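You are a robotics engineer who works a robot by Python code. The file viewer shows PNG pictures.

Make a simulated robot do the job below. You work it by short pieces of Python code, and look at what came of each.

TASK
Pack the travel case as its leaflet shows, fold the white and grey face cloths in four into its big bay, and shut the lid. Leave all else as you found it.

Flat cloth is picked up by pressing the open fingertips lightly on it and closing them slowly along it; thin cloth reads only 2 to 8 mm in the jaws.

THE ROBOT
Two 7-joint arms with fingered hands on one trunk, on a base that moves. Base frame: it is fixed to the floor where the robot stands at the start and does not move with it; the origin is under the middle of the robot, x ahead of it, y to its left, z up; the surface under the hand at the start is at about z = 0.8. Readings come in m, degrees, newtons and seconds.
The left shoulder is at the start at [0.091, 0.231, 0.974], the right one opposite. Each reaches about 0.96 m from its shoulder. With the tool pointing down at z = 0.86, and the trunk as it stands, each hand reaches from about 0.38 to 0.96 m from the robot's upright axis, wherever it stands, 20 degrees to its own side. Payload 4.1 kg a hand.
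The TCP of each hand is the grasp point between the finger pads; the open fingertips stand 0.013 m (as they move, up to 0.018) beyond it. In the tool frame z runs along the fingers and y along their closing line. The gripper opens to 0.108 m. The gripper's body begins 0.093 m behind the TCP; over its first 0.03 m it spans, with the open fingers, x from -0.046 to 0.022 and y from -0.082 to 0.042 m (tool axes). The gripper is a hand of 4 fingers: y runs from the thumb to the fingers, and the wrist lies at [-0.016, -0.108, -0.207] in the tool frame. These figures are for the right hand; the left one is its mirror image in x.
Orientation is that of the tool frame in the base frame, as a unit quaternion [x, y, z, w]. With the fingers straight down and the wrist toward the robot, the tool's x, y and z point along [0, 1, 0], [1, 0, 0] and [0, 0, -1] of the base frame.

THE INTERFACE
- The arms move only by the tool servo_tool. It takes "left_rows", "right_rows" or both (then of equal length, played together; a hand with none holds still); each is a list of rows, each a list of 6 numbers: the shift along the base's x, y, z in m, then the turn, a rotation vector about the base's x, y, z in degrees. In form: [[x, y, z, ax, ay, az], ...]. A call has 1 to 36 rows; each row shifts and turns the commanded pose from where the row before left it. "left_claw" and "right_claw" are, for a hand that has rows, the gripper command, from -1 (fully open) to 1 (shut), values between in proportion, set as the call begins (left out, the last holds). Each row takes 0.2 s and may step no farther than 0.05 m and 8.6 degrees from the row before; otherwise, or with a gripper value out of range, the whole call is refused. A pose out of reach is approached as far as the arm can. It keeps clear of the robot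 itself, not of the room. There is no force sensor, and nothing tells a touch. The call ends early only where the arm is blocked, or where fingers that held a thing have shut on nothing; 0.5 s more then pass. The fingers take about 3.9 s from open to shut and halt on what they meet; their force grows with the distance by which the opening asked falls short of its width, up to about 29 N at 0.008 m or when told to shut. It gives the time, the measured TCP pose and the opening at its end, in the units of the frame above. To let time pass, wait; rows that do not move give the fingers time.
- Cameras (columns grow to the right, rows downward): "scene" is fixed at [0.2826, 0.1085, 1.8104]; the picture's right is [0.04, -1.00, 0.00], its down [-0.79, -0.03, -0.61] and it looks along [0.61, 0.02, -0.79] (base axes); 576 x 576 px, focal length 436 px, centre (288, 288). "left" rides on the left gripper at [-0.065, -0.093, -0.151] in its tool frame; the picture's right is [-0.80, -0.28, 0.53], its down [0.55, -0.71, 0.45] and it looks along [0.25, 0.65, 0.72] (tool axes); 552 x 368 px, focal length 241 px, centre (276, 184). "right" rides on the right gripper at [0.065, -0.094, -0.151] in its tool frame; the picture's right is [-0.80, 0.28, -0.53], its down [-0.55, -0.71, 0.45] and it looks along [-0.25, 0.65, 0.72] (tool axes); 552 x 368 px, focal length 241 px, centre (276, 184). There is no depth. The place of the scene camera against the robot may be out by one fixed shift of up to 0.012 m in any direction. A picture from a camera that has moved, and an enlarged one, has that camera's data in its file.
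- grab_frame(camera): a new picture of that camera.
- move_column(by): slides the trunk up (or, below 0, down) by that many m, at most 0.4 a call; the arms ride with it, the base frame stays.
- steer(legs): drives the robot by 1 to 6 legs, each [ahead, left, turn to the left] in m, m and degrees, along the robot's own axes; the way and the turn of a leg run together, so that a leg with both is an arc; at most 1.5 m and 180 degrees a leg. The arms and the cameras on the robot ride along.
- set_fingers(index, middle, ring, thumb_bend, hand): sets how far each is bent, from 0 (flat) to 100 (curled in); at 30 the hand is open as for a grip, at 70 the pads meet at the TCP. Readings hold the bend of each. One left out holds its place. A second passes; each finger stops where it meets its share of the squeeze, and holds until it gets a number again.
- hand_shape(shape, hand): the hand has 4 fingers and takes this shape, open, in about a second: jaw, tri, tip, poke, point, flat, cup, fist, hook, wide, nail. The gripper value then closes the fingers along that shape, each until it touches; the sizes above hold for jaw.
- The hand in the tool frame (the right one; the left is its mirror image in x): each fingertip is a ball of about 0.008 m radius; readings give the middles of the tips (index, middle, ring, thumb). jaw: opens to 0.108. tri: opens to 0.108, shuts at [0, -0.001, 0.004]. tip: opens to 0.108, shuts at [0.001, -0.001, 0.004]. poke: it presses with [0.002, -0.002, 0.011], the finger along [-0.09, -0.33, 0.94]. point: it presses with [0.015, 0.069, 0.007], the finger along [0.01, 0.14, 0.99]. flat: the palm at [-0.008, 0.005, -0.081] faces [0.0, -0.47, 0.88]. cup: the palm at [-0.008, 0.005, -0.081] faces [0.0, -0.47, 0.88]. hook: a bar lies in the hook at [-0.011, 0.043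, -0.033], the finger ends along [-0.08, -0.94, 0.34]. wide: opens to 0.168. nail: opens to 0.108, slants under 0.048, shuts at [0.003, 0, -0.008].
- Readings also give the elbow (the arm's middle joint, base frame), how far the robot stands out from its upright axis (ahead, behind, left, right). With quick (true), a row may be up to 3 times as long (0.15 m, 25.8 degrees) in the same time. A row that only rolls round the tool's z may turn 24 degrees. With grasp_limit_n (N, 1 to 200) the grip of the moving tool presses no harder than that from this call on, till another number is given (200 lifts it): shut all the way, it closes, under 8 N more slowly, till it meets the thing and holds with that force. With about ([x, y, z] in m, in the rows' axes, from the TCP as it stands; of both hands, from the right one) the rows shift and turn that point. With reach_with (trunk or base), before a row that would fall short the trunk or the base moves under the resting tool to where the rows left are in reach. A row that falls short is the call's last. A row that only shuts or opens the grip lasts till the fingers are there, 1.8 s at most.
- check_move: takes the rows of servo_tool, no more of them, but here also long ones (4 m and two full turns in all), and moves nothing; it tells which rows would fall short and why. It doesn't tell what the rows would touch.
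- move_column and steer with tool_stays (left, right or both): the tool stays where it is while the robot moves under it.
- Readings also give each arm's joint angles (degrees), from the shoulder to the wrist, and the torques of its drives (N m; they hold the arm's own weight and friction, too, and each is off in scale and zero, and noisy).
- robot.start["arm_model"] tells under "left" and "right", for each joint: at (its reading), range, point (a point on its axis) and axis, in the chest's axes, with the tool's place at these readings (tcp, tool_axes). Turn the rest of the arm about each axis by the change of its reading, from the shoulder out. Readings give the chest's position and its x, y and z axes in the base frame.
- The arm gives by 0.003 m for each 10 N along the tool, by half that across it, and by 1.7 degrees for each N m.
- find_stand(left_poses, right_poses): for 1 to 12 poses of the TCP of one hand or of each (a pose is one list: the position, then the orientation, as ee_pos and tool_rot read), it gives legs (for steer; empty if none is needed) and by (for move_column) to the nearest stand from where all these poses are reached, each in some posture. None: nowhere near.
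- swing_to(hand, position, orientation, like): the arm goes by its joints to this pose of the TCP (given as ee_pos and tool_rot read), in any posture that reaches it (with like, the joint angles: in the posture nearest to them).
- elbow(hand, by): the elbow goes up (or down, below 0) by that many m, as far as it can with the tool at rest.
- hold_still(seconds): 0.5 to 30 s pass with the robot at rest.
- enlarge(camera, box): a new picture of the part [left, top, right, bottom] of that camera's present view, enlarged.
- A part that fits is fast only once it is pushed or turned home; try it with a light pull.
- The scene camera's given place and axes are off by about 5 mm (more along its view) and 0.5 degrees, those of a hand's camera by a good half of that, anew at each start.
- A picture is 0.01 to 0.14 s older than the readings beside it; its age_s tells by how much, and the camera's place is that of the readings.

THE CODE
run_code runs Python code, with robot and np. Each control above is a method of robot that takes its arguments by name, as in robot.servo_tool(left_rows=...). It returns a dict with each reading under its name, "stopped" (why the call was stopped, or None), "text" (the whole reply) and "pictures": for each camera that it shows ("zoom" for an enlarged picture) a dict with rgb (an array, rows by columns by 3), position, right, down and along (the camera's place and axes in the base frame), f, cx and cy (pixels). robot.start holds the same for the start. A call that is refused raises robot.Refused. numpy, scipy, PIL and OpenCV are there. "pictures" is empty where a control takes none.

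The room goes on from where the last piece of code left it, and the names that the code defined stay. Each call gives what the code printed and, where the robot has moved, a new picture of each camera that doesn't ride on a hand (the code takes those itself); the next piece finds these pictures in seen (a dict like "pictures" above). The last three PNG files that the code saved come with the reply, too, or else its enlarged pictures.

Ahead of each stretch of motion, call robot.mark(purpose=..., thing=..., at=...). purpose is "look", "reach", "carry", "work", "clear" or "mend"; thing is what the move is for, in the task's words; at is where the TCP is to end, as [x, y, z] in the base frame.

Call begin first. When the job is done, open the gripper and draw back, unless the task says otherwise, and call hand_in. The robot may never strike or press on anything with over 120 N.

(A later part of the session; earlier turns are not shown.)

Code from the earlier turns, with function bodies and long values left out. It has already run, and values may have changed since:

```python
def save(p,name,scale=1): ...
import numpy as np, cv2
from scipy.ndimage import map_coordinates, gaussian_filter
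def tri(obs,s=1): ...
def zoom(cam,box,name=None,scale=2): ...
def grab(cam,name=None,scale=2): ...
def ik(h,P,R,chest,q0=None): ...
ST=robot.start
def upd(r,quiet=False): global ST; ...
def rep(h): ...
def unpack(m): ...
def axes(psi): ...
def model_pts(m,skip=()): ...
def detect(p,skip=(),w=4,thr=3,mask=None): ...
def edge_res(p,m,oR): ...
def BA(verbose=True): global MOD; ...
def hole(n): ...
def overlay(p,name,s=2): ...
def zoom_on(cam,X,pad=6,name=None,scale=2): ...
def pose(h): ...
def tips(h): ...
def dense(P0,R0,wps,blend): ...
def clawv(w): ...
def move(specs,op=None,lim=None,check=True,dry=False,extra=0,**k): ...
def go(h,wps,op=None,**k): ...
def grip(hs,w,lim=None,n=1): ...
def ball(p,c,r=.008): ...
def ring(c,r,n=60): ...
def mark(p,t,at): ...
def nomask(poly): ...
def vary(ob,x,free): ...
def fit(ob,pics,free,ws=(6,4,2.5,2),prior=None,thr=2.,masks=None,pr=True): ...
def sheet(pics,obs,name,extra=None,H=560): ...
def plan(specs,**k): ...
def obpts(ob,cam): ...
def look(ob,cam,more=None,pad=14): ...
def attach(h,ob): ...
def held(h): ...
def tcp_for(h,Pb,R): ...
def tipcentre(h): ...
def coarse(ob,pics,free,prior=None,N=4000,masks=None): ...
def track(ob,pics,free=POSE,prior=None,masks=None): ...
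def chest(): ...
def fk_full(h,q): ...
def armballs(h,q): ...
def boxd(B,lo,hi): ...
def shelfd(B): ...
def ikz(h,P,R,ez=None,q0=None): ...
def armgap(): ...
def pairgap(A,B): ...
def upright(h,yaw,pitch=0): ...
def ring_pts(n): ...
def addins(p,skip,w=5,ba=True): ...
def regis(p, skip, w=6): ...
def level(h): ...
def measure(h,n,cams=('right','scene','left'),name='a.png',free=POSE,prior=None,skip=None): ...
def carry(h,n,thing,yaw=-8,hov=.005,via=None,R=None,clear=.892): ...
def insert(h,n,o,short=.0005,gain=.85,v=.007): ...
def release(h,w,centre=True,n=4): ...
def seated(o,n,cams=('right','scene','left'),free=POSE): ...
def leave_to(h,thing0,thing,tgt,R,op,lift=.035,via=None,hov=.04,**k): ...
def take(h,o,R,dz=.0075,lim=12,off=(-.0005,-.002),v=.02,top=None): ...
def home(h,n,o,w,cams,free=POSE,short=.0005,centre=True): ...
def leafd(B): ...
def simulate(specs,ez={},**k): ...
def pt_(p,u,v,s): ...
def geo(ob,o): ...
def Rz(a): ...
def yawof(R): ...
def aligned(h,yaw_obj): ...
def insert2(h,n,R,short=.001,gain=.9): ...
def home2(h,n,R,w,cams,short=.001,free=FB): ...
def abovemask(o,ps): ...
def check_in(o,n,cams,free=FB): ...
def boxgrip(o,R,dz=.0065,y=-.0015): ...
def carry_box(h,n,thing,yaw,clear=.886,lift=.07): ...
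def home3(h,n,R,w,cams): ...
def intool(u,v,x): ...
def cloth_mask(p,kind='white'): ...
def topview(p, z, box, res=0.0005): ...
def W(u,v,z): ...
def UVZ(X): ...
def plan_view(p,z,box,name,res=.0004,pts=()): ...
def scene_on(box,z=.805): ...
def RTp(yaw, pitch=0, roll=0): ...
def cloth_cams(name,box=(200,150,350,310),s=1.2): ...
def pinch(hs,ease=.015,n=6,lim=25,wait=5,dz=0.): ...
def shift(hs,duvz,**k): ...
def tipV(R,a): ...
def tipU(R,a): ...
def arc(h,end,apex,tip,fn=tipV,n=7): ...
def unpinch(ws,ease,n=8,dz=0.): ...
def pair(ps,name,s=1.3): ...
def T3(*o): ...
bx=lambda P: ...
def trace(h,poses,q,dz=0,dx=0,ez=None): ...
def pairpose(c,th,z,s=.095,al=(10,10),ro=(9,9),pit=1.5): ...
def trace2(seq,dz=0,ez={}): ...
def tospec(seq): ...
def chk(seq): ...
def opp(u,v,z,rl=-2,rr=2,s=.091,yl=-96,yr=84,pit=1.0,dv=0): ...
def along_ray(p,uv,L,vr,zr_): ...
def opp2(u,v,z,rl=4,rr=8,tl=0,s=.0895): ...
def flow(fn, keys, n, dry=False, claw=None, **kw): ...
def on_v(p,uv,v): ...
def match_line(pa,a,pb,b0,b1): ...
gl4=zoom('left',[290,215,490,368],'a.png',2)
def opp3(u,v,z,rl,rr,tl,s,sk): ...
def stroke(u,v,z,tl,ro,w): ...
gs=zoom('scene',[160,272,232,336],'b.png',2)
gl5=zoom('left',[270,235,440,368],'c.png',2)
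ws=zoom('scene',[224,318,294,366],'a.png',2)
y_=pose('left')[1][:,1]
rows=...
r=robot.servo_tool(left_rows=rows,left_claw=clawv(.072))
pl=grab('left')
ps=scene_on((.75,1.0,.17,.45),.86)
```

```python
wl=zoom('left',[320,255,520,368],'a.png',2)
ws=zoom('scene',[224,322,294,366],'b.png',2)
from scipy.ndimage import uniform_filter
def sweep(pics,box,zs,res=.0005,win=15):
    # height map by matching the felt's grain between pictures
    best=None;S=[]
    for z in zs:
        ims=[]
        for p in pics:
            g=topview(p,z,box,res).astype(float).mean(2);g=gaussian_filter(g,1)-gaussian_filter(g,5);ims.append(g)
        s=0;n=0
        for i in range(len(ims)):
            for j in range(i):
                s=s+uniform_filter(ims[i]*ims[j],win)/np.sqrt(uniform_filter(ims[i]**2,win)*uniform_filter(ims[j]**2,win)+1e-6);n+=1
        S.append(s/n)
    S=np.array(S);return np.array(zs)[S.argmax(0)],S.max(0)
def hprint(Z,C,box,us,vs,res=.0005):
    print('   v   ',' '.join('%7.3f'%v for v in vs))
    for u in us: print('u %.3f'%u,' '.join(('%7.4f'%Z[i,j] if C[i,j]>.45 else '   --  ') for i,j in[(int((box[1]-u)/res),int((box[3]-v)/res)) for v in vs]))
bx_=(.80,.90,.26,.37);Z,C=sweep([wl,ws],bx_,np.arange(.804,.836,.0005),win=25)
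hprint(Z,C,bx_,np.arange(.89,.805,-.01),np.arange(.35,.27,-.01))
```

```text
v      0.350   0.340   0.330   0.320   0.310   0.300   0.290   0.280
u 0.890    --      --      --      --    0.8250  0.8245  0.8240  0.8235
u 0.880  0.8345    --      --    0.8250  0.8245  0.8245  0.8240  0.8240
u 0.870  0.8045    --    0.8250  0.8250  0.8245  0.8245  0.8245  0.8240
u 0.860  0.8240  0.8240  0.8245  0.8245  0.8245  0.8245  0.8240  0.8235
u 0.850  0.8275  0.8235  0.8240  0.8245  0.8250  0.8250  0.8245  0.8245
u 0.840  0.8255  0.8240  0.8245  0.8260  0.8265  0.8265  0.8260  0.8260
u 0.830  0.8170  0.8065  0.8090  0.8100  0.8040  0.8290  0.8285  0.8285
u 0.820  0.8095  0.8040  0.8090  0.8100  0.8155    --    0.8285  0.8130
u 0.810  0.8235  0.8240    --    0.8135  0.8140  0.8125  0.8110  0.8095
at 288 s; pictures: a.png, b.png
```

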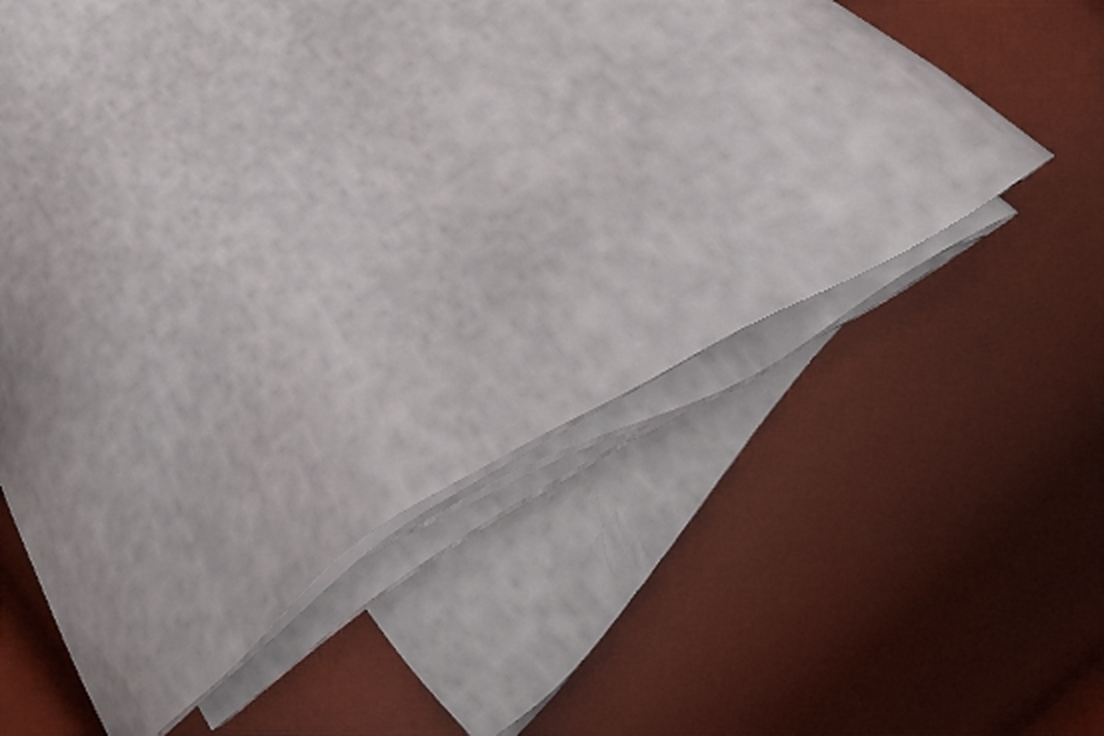

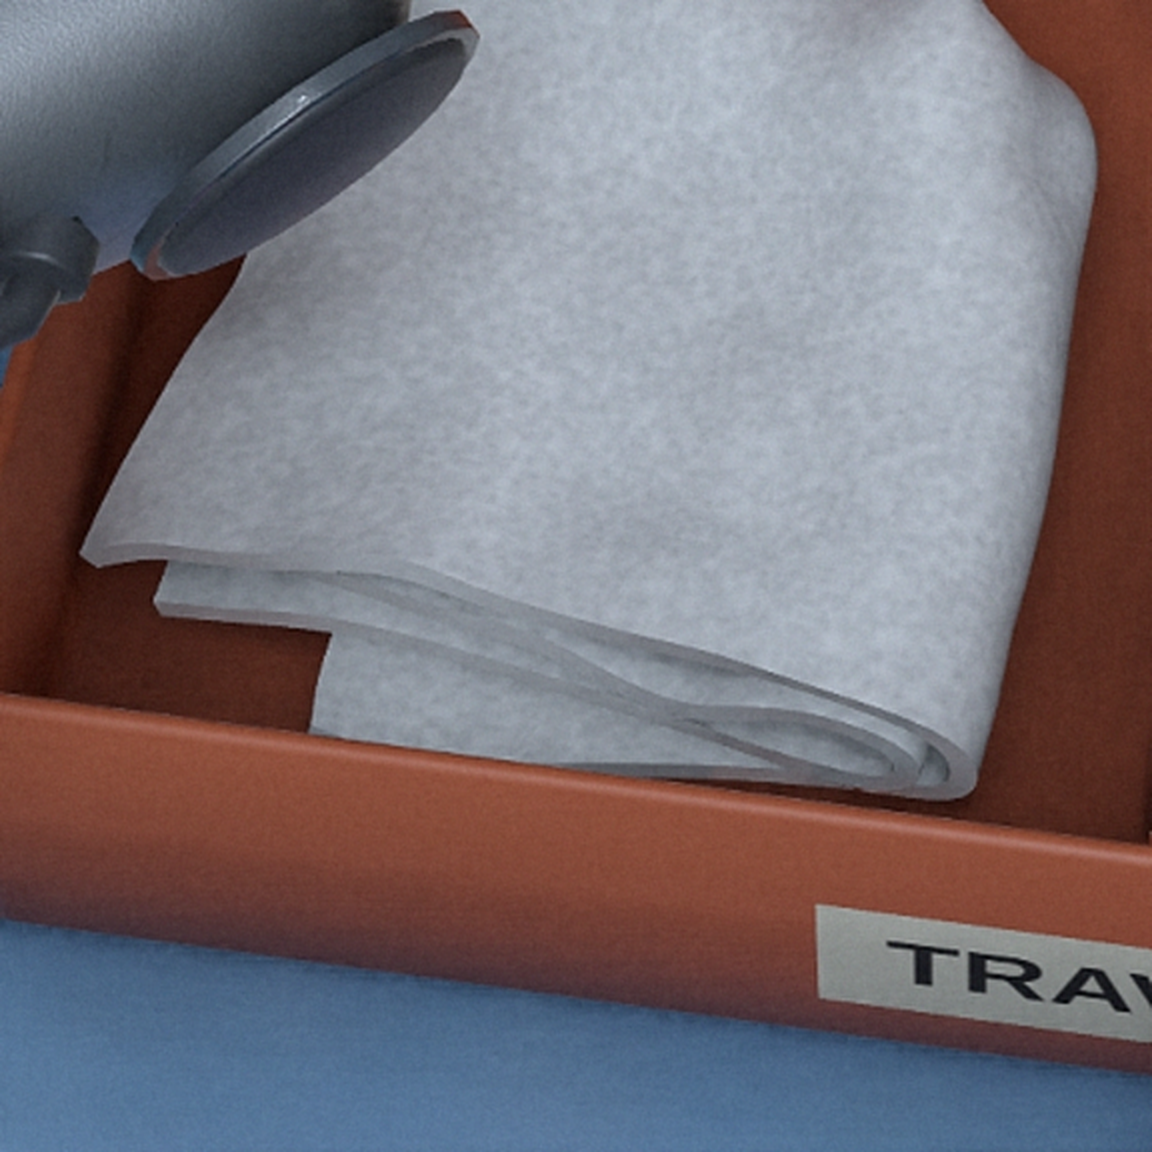

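```python
mark('work','white face cloth: square its upper half',W(.844,.318,.832))
Rw=RTp(-16,5,0)
move({'left':[(W(.875,.316,.89),RTp(-19,2,0)),(W(.846,.318,.862),Rw),(W(.8435,.318,.8318),Rw)]},op={'left':.044},v=.014)
print([UVZ(x).round(4) for x in tips('left')])
pinch(['left'],ease=.025,n=8,lim=14,wait=3)
pl=grab('left');ps=scene_on((.75,1.0,.17,.45),.86)
save(pl,'a.png',2);save(ps,'b.png',1.5);wl2=zoom('left',[230,170,420,320],'c.png',2)
```

```text
left t 290.3 [0.8712 0.2297 0.832 ] rv [ -0.6  -4.8 -16. ] w 0.0432 tri bend [53.0, 54.0, 95.0, 54.0] q [68.4, 61.5, -79.2, 101.9, 47.6, -45.7, 58.1] el [0.494, 0.499, 1.087]
   err mm [-0.6  0.3  0.2]
[array([0.8707, 0.3045, 0.8303]), array([0.8745, 0.322 , 0.8309]), array([0.8348, 0.3473, 0.8915]), array([0.8148, 0.3249, 0.8268])]
left t 293.0 [0.8949 0.2226 0.8324] rv [ -0.5  -4.7 -16. ] w 0.0 tri bend [70.0, 71.0, 98.0, 70.0] q [70.8, 58.6, -80.6, 96.6, 50.5, -44.5, 55.8] el [0.51, 0.481, 1.088]
   uvz [0.8672 0.3137 0.8324] [[-0.0098, 0.0046, 0.0048], [0.0099, 0.0045, 0.0045], [0.0261, -0.0072, -0.0654], [0.0002, -0.0133, 0.0047]]
at 293 s; pictures: scene, a.png, b.png, c.png
```

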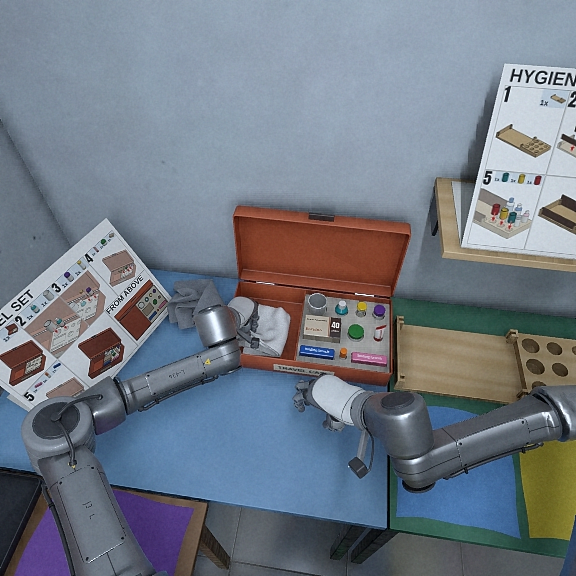

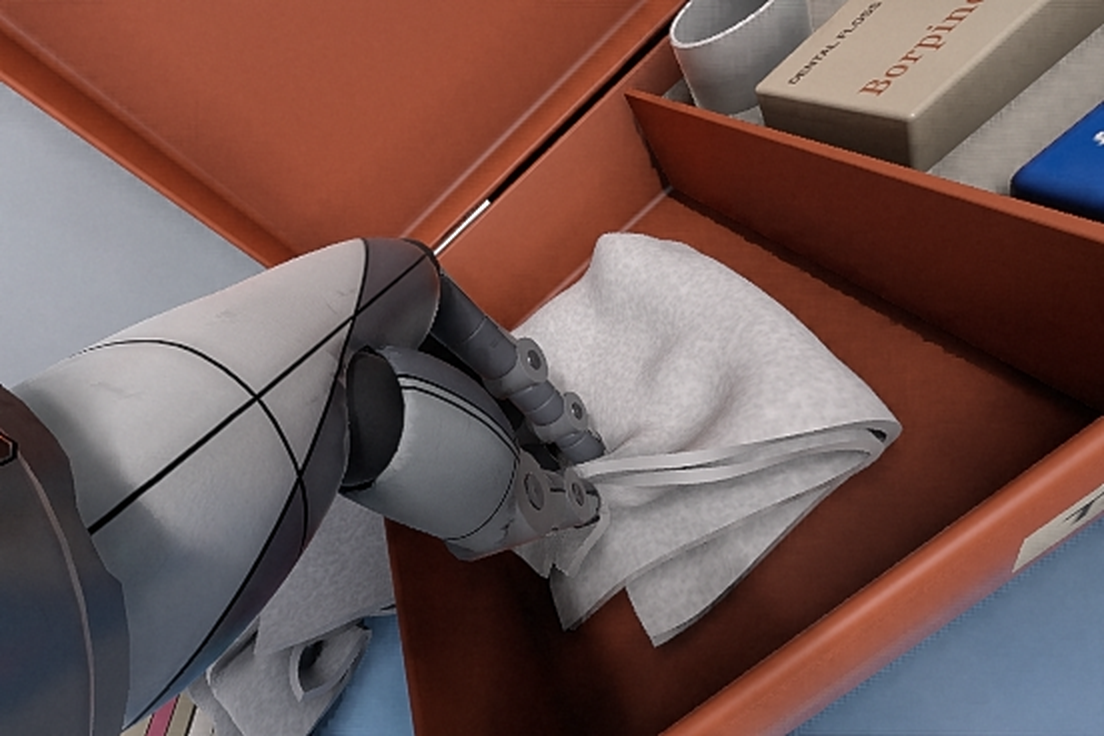

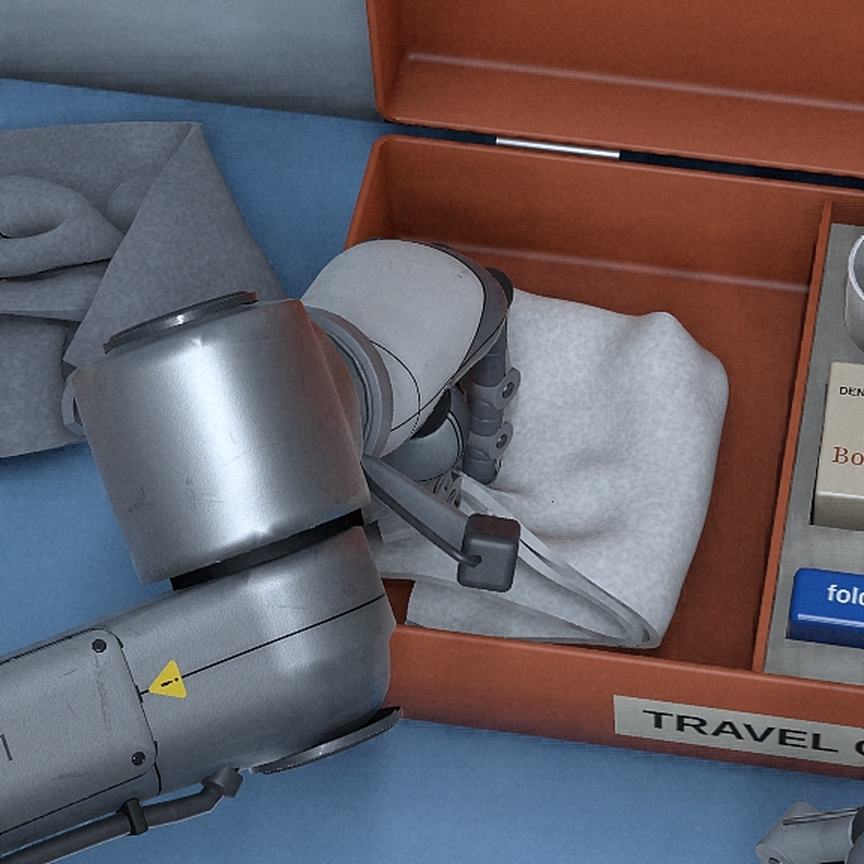

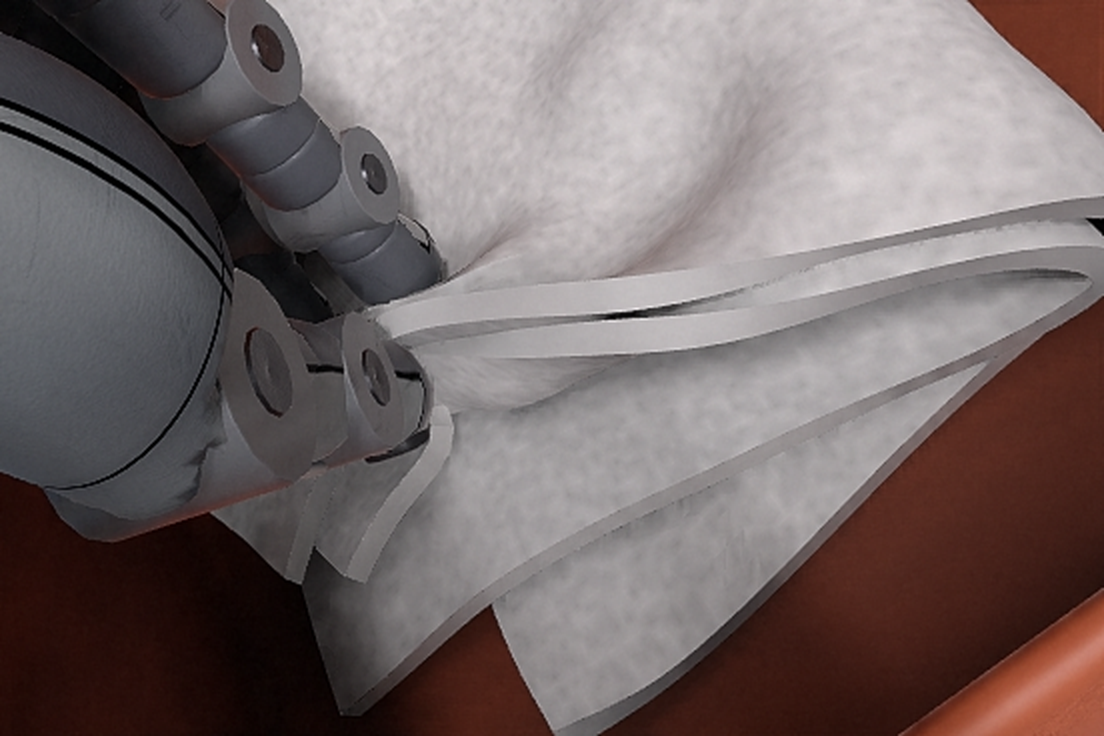

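```python
move({'left':[(W(.863,.311,.847),RTp(-15,5,0)),(W(.851,.303,.853),RTp(-12,4,0))]},v=.007)
pl=grab('left');save(pl,'c.png',2)
mark('clear','white face cloth',W(.85,.32,.92))
y_=pose('left')[1][:,1]
rows=[[float(x) for x in np.r_[-y_[:2]*.0006,.0007,0,0,0]]]*11+[[0]*6]+[[0,0,.01,0,0,0]]*4
r=robot.servo_tool(left_rows=rows,left_claw=clawv(.07));upd(r);print(r['stopped']);rep('left')
pl=grab('left');ps=scene_on((.75,1.0,.17,.45),.86)
save(pl,'a.png',2);plan_view(pl,.82,(.76,1.0,.17,.39),'b.png',res=.0003)
```

```text
left t 294.7 [0.8785 0.2134 0.8517] rv [ -0.6  -4.2 -11.9] w 0.0 tri bend [70.0, 70.0, 100.0, 70.0] q [71.5, 59.6, -79.2, 101.6, 48.6, -50.8, 62.4] el [0.507, 0.485, 1.096]
   err mm [ 0.8 -0.3 -1.3]
None
left t 299.2 [0.8718 0.2141 0.9001] rv [ -0.6  -4.1 -11.9] w 0.0711 tri bend [44.0, 44.0, 95.0, 44.0] q [75.5, 62.3, -78.3, 104.7, 53.5, -53.7, 61.1] el [0.503, 0.491, 1.126]
at 299 s; pictures: scene, c.png, a.png, b.png
```

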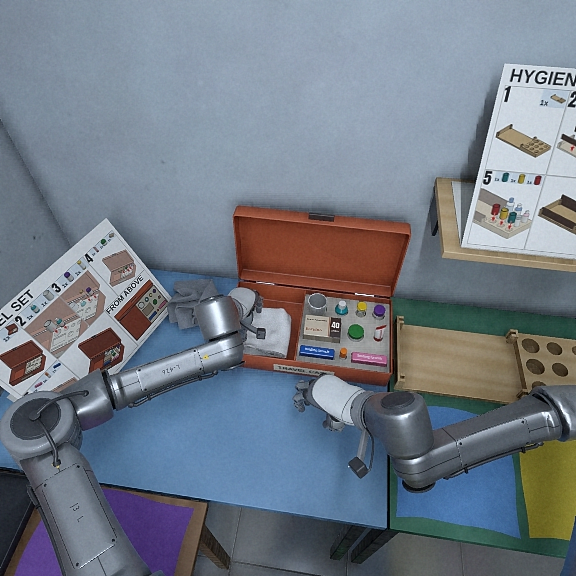

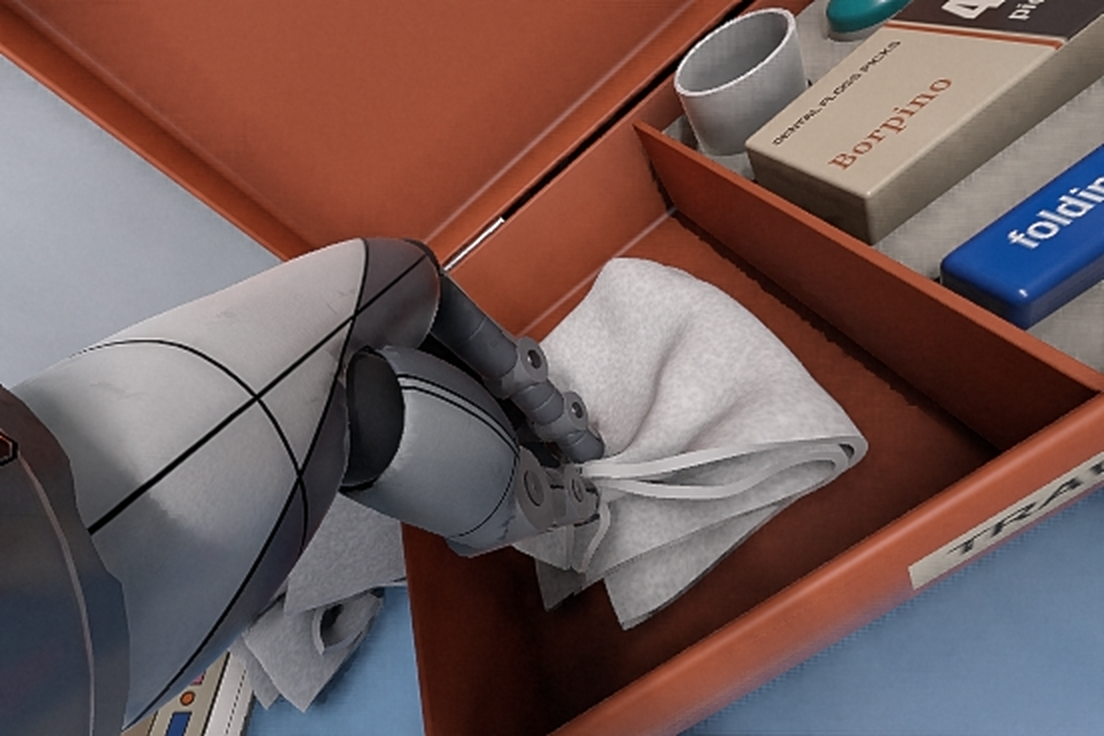

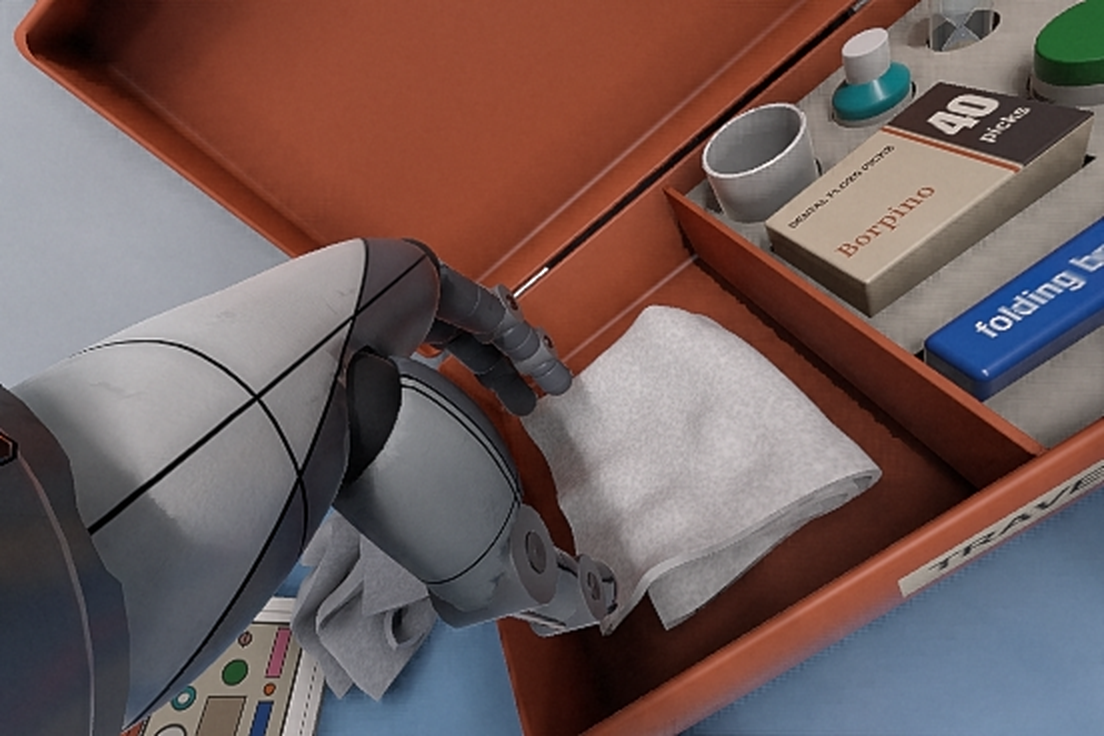

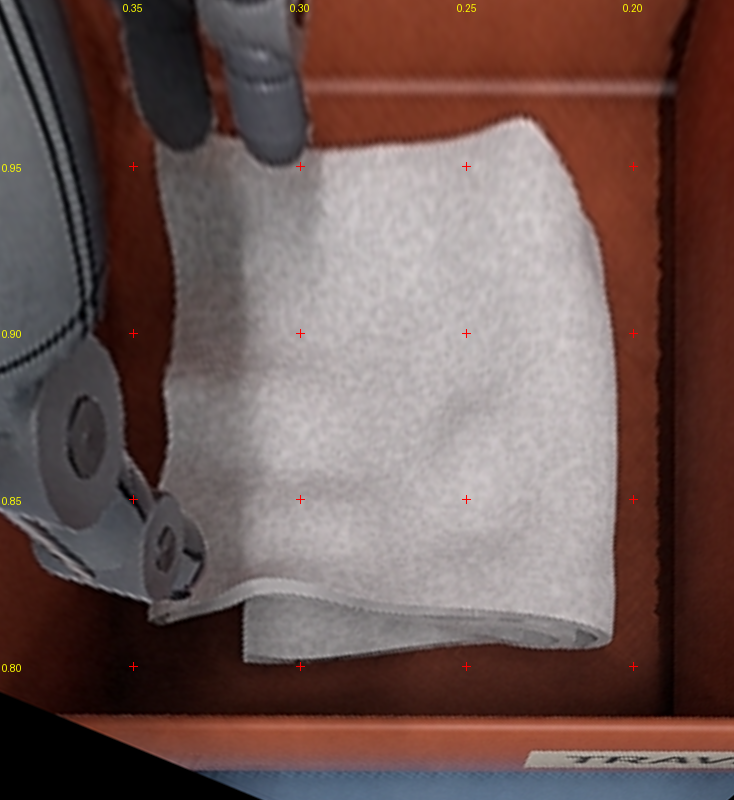

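```python
bx_=(.84,1.04,.38,.56);Z,C=sweep([gs,gl4,gl5],bx_,np.arange(.80,.86,.0005),win=17)
hprint(Z,C,bx_,np.arange(.96,.845,-.005),np.arange(.51,.405,-.01))
import matplotlib
```

```text
v      0.510   0.500   0.490   0.480   0.470   0.460   0.450   0.440   0.430   0.420   0.410
u 0.960  0.8315  0.8515  0.8510  0.8510  0.8360    --      --      --      --      --    0.8170
u 0.955  0.8370  0.8590  0.8560    --    0.8395    --    0.8440    --      --      --    0.8165
u 0.950  0.8355  0.8410  0.8595  0.8265    --      --    0.8450    --      --      --      --  
u 0.945  0.8375  0.8425  0.8285  0.8280    --      --    0.8465    --      --      --      --  
u 0.940  0.8390  0.8285  0.8305  0.8305  0.8515    --      --      --    0.8345    --      --  
u 0.935  0.8290  0.8280  0.8240  0.8310  0.8575  0.8410    --      --      --      --      --  
u 0.930  0.8290  0.8255  0.8250  0.8315    --    0.8440    --    0.8415    --      --      --  
u 0.925  0.8300  0.8320  0.8310  0.8365    --    0.8460    --    0.8405  0.8330  0.8240    --  
u 0.920  0.8360  0.8345  0.8260  0.8350    --    0.8470    --      --    0.8285  0.8240    --  
u 0.915  0.8340  0.8340  0.8350  0.8305  0.8485  0.8470    --      --      --      --      --  
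u 0.910  0.8350  0.8340  0.8325  0.8315    --    0.8450    --      --      --      --      --  
u 0.905  0.8330  0.8340  0.8345  0.8355    --    0.8490  0.8310  0.8285    --      --      --  
u 0.900  0.8580  0.8415  0.8270    --    0.8430  0.8515    --    0.8285  0.8230    --      --  
u 0.895    --      --      --    0.8440  0.8445    --      --    0.8290  0.8490    --      --  
u 0.890    --      --      --      --      --    0.8380  0.8305  0.8245    --      --    0.8155
u 0.885  0.8305    --    0.8230    --      --    0.8385  0.8320  0.8265  0.8220  0.8215  0.8160
u 0.880    --      --    0.8235    --      --    0.8270  0.8000  0.8260  0.8060  0.8020  0.8010
u 0.875    --      --    0.8240  0.8005    --    0.8270  0.8060  0.8310  0.8175  0.8000  0.8070
u 0.870  0.8195    --      --    0.8070  0.8035  0.8035  0.8045    --      --    0.8005    --  
u 0.865  0.8180  0.8195  0.8090  0.8090  0.8055  0.8000  0.8120  0.8425    --      --      --  
u 0.860  0.8155  0.8100  0.8105  0.8095  0.8100  0.8005    --      --      --      --      --  
u 0.855  0.8110  0.8090  0.8110  0.8115  0.8095    --      --      --      --      --      --  
u 0.850  0.8035  0.8100  0.8000  0.8000    --      --      --      --      --    0.8315    --  
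Traceback (most recent call last):
  File "code151", line 3, in <module>
    import matplotlib
ModuleNotFoundError: No module named 'matplotlib'
at 299 s; pictures: none, as the robot has not moved
```

```python
mark('reach','grey face cloth',W(.899,.465,.845))
Rg=RTp(-52,6,0)
sp={'left':[(W(.855,.34,.918),RTp(-24,5,0)),(W(.885,.43,.915),RTp(-44,6,0)),(W(.898,.464,.872),Rg)]}
simulate({'left':sp['left']+[(W(.899,.465,.845),Rg)]})
move(sp,op={'left':.04},v=.03)
gl6=zoom('left',[240,180,400,320],'a.png',2);gs2=zoom('scene',[150,250,250,350],'b.png',1.6);save(grab('left'),'c.png',2)
print([UVZ(x).round(4) for x in tips('left')])
```

```text
left n 9 ikerr 0.0 shelf 0.366 leaf 0.026 lowest 0.959 q [ 69.  51. -56.  48. 112. -61. -51.]
arms gap 0.124
left t 301.7 [0.9413 0.3697 0.8708] rv [ -2.3  -5.7 -51.7] w 0.0405 tri bend [56.0, 55.0, 95.0, 55.0] q [71.7, 54.8, -60.7, 53.0, 114.8, -59.5, -48.2] el [0.526, 0.461, 1.095]
   err mm [ 0.3  0.7 -1.2]
[array([0.9111, 0.4388, 0.8696]), array([0.9235, 0.4507, 0.8694]), array([0.907 , 0.4933, 0.9298]), array([0.88  , 0.4862, 0.8649])]
at 302 s; pictures: scene, a.png, b.png, c.png
```

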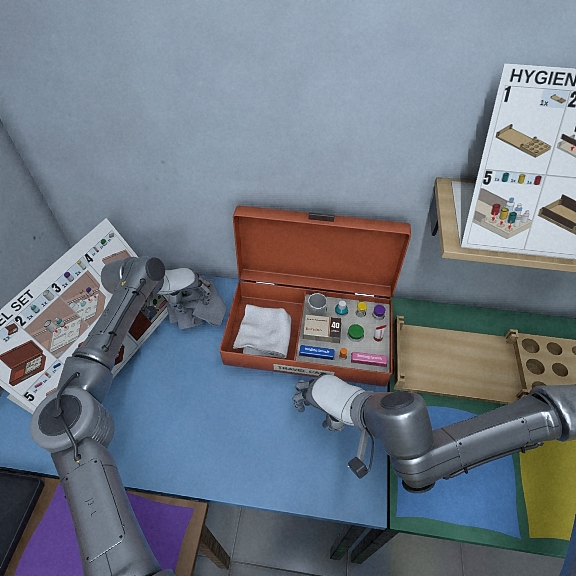

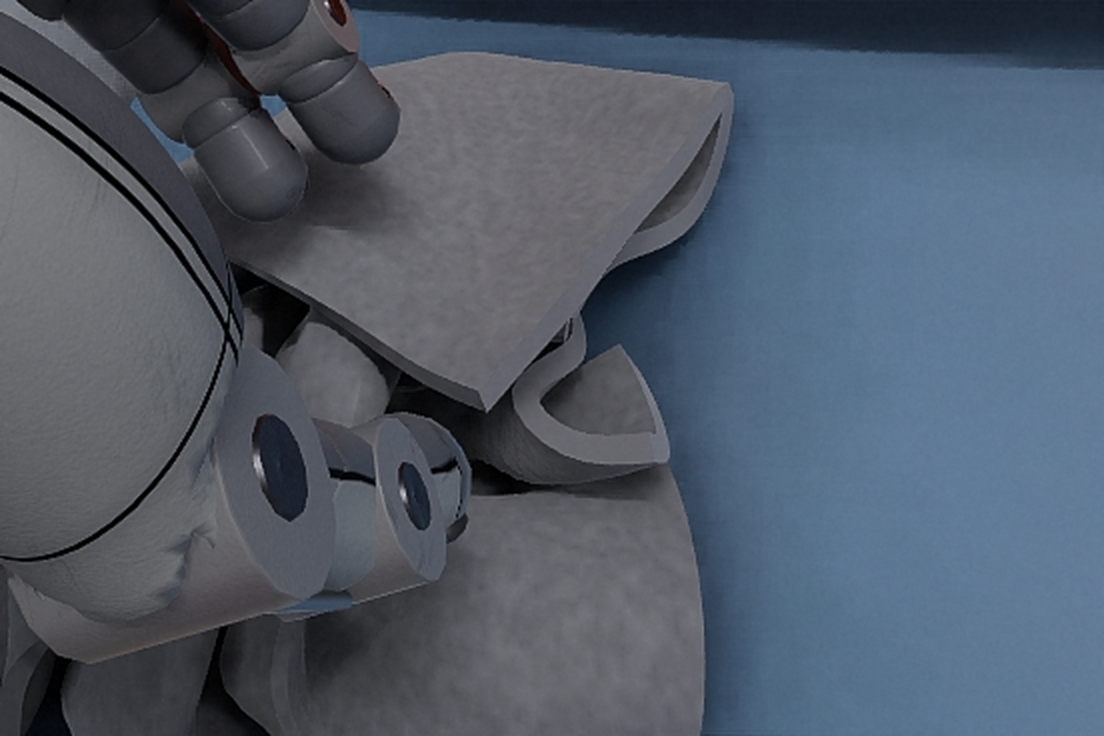

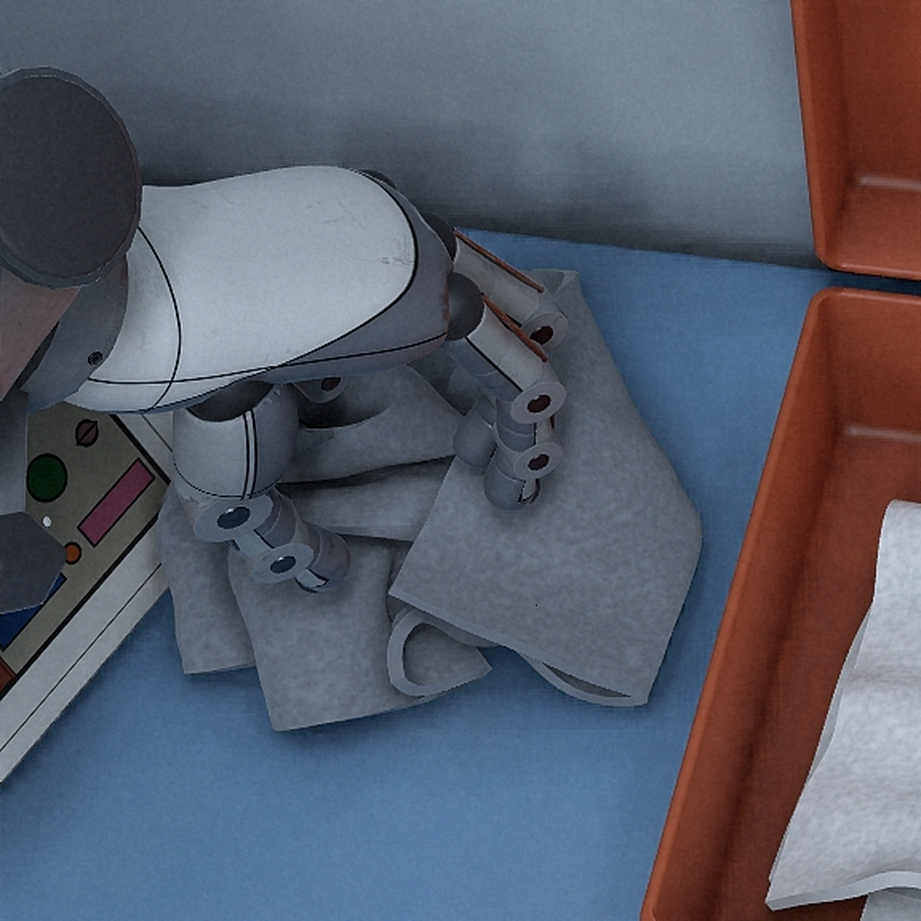

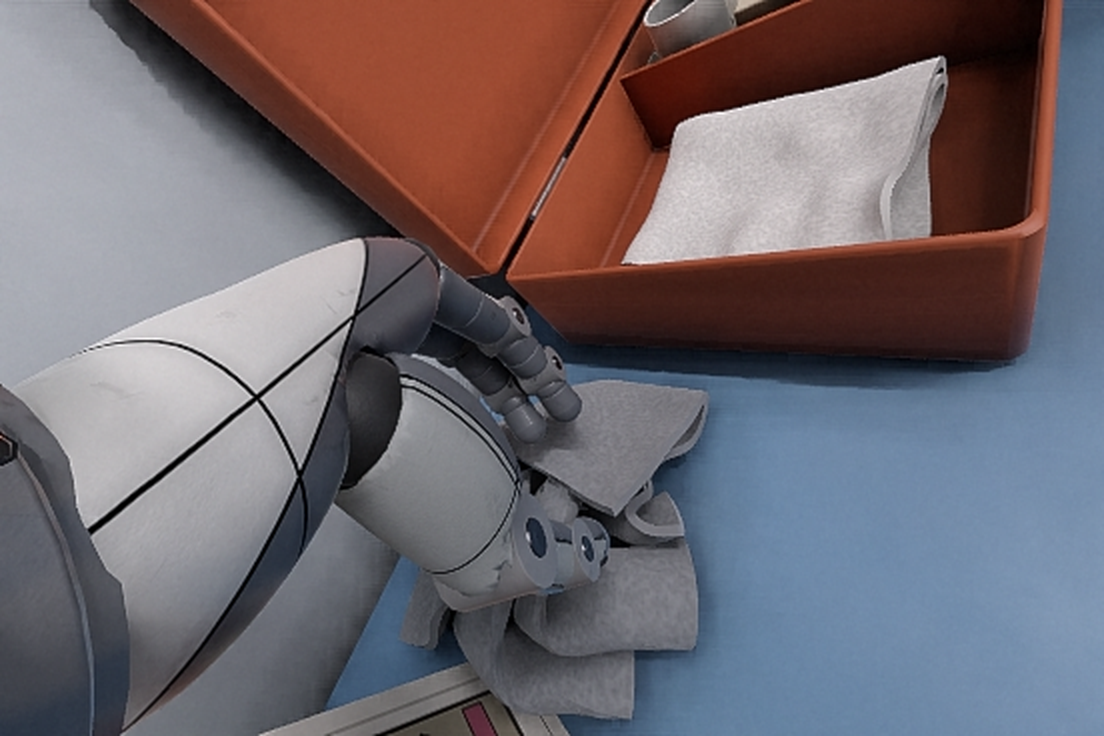

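```python
X=tri([(gl6,482/2,392/2),(gs2,390/1.6,594/1.6)]);print('A top',UVZ(X[0]),X[1])
X=tri([(gl6,486/2,410/2),(gl5,655/2,460/2)]);print('A low',UVZ(X[0]),X[1])
bx_=(.86,.95,.42,.52);Z,C=sweep([gs,gl6,gl5],bx_,np.arange(.80,.86,.0005),win=15)
hprint(Z,C,bx_,np.arange(.93,.865,-.005),np.arange(.50,.428,-.005))
```

```text
A top [0.8847 0.4693 0.8455] [0.8, 0.8]
A low [0.8845 0.4715 0.8448] [0.1, 0.1]
   v      0.500   0.495   0.490   0.485   0.480   0.475   0.470   0.465   0.460   0.455   0.450   0.445   0.440   0.435   0.430
u 0.930  0.8430    --      --    0.8345  0.8325  0.8335  0.8410  0.8475  0.8480    --      --      --      --      --      --  
u 0.925  0.8480    --      --      --    0.8375  0.8395  0.8440  0.8480  0.8480    --      --      --      --      --      --  
u 0.920  0.8595    --      --      --    0.8405  0.8405  0.8450  0.8475  0.8480    --      --    0.8370    --      --    0.8290
u 0.915  0.8310  0.8030    --      --    0.8375  0.8390  0.8465  0.8470  0.8480  0.8435    --    0.8365  0.8330  0.8310  0.8285
u 0.910  0.8395    --      --      --      --    0.8425  0.8435  0.8440  0.8450  0.8420    --    0.8330  0.8305  0.8285  0.8255
u 0.905    --      --    0.8515  0.8355  0.8525  0.8525  0.8395  0.8420  0.8465  0.8395  0.8320  0.8310  0.8300  0.8275  0.8230
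u 0.900    --    0.8245    --    0.8225  0.8120  0.8390  0.8410  0.8420  0.8400  0.8385  0.8340  0.8315  0.8290  0.8270  0.8240
u 0.895    --    0.8240    --    0.8160  0.8145  0.8410  0.8420  0.8435  0.8415  0.8370    --    0.8315  0.8295    --    0.8250
u 0.890    --    0.8215  0.8225  0.8180  0.8165  0.8400  0.8405  0.8435  0.8355  0.8325  0.8285  0.8250  0.8225  0.8200  0.8255
u 0.885  0.8235  0.8240  0.8220  0.8180  0.8185    --    0.8410  0.8410  0.8400  0.8415  0.8375  0.8345  0.8320  0.8290  0.8255
u 0.880  0.8235  0.8235  0.8235  0.8185    --      --    0.8260  0.8260  0.8055  0.8050  0.8035  0.8230  0.8205  0.8115  0.8055
u 0.875  0.8220  0.8210  0.8205    --    0.8215  0.8210  0.8250  0.8260  0.8050  0.8050  0.8065  0.8015    --    0.8305  0.8315
u 0.870  0.8210  0.8205  0.8205  0.8170  0.8145  0.8200  0.8240  0.8030  0.8040  0.8070  0.8000  0.8000  0.8000  0.8000  0.8330
u 0.865  0.8225  0.8180  0.8175  0.8165  0.8100  0.8090  0.8070  0.8070  0.8095  0.8000  0.8035    --    0.8000  0.8000  0.8110
at 302 s; pictures: none, as the robot has not moved
```

```python
move({'left':[(W(.8995,.464,.846),RTp(-52,8.5,0))]},v=.01)
print([UVZ(x).round(4) for x in tips('left')])
gl6=zoom('left',[240,180,400,320],'c.png',1.5)
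pinch(['left'],ease=.013,n=7,lim=16,wait=3)
gl7=zoom('left',[240,180,400,320],'a.png',2);gs2=zoom('scene',[160,270,230,340],'b.png',1.6)
```

```text
left t 303.6 [0.942  0.369  0.8463] rv [ -3.9  -8.  -51.9] w 0.0405 tri bend [56.0, 55.0, 95.0, 55.0] q [68.7, 53.7, -58.1, 51.4, 116.1, -58.0, -51.7] el [0.525, 0.461, 1.077]
   err mm [-0.5  0.2  0.3]
[array([0.9118, 0.4381, 0.8464]), array([0.9242, 0.45  , 0.8461]), array([0.9063, 0.4949, 0.9044]), array([0.8811, 0.4854, 0.8391])]
left t 306.2 [0.9499 0.3578 0.8463] rv [ -3.9  -8.  -51.9] w 0.0 tri bend [68.0, 71.0, 95.0, 70.0] q [70.7, 52.3, -60.8, 49.4, 117.8, -57.4, -52.1] el [0.533, 0.45, 1.081]
   uvz [0.908  0.4538 0.8463] [[-0.011, 0.0036, 0.0047], [0.01, -0.0004, 0.0044], [0.0266, -0.0082, -0.06], [-0.0011, -0.0106, 0.0044]]
at 306 s; pictures: scene, c.png, a.png, b.png
```

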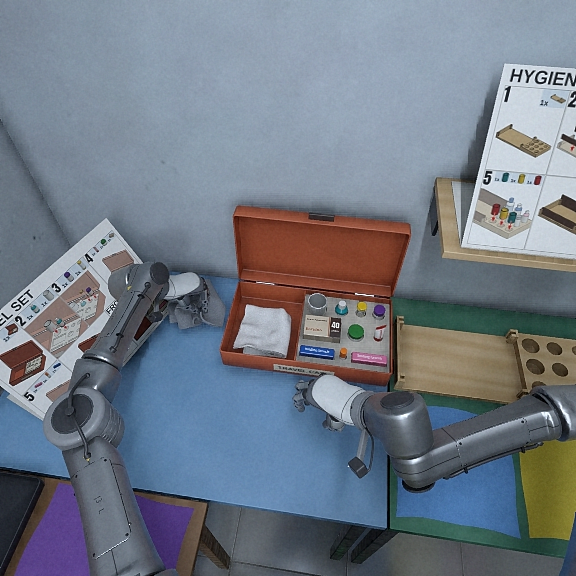

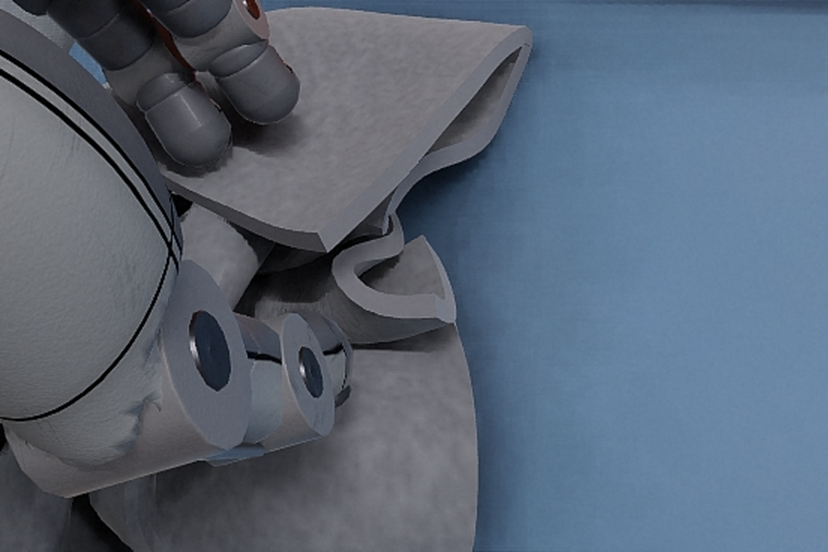

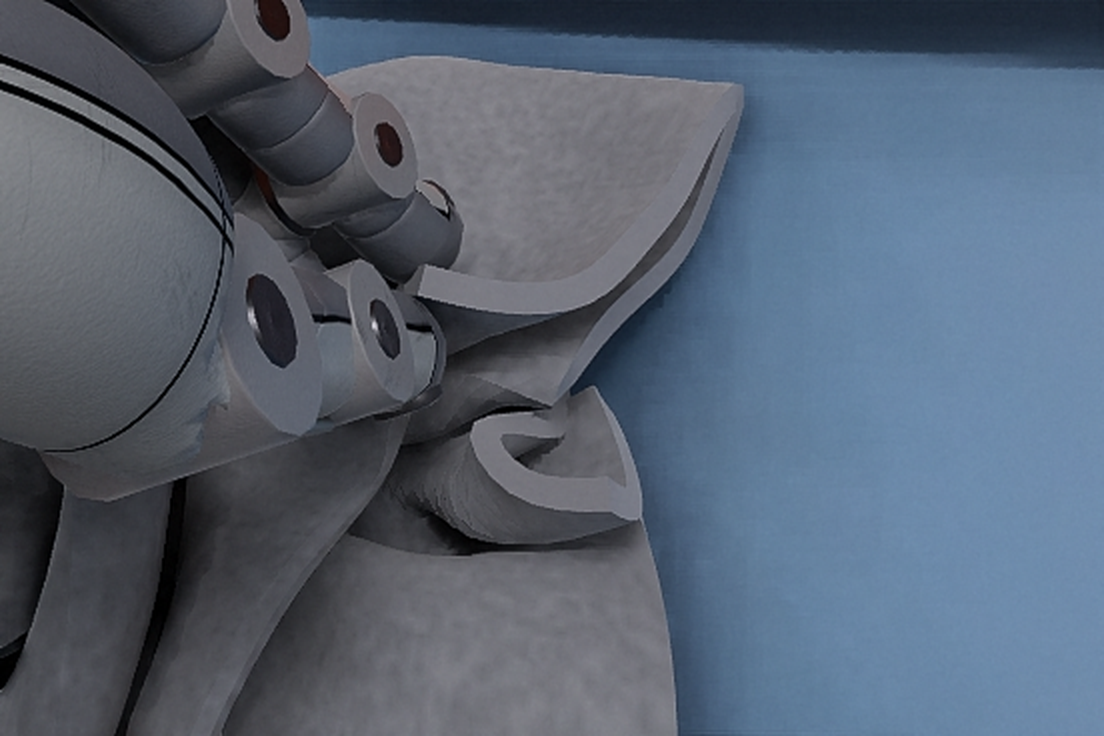

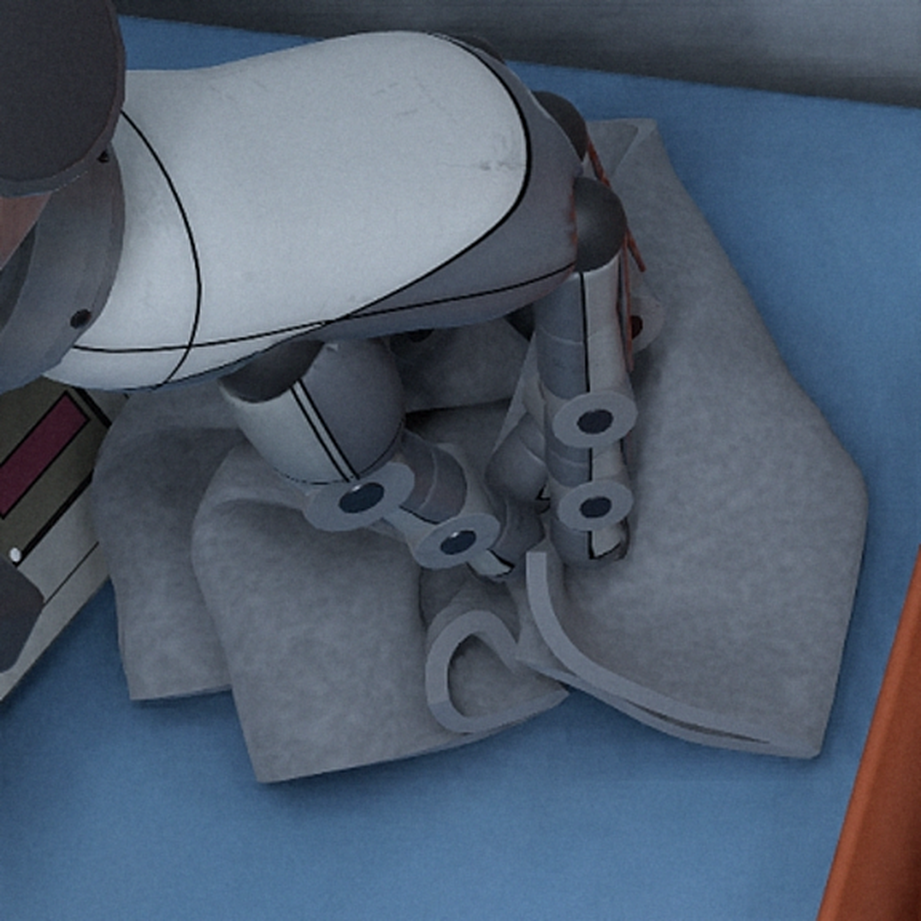

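```python
mark('carry','grey face cloth',W(.62,.42,1.19))
move({'left':[(W(.90,.447,.875),RTp(-50,7,0)),(W(.885,.443,.905),RTp(-48,5,0))]},v=.012)
print(ST['left_fingertips'])
gl7=zoom('left',[220,180,420,330],'a.png',2);gs2=zoom('scene',[160,260,240,340],'b.png',1.6)
```

```text
left t 308.5 [0.9256 0.3499 0.9054] rv [ -2.3  -4.6 -48.1] w 0.0 tri bend [66.0, 74.0, 100.0, 72.0] q [74.3, 60.8, -65.4, 66.5, 112.2, -54.9, -34.0] el [0.507, 0.486, 1.1209]
   err mm [-0.3  0.5  0.4]
[[-0.0116, 0.0067, 0.0063], [0.0099, -0.0071, -0.0006], [0.0268, -0.0037, -0.0708], [-0.0021, -0.0029, 0.0021]]
at 309 s; pictures: scene, a.png, b.png
```

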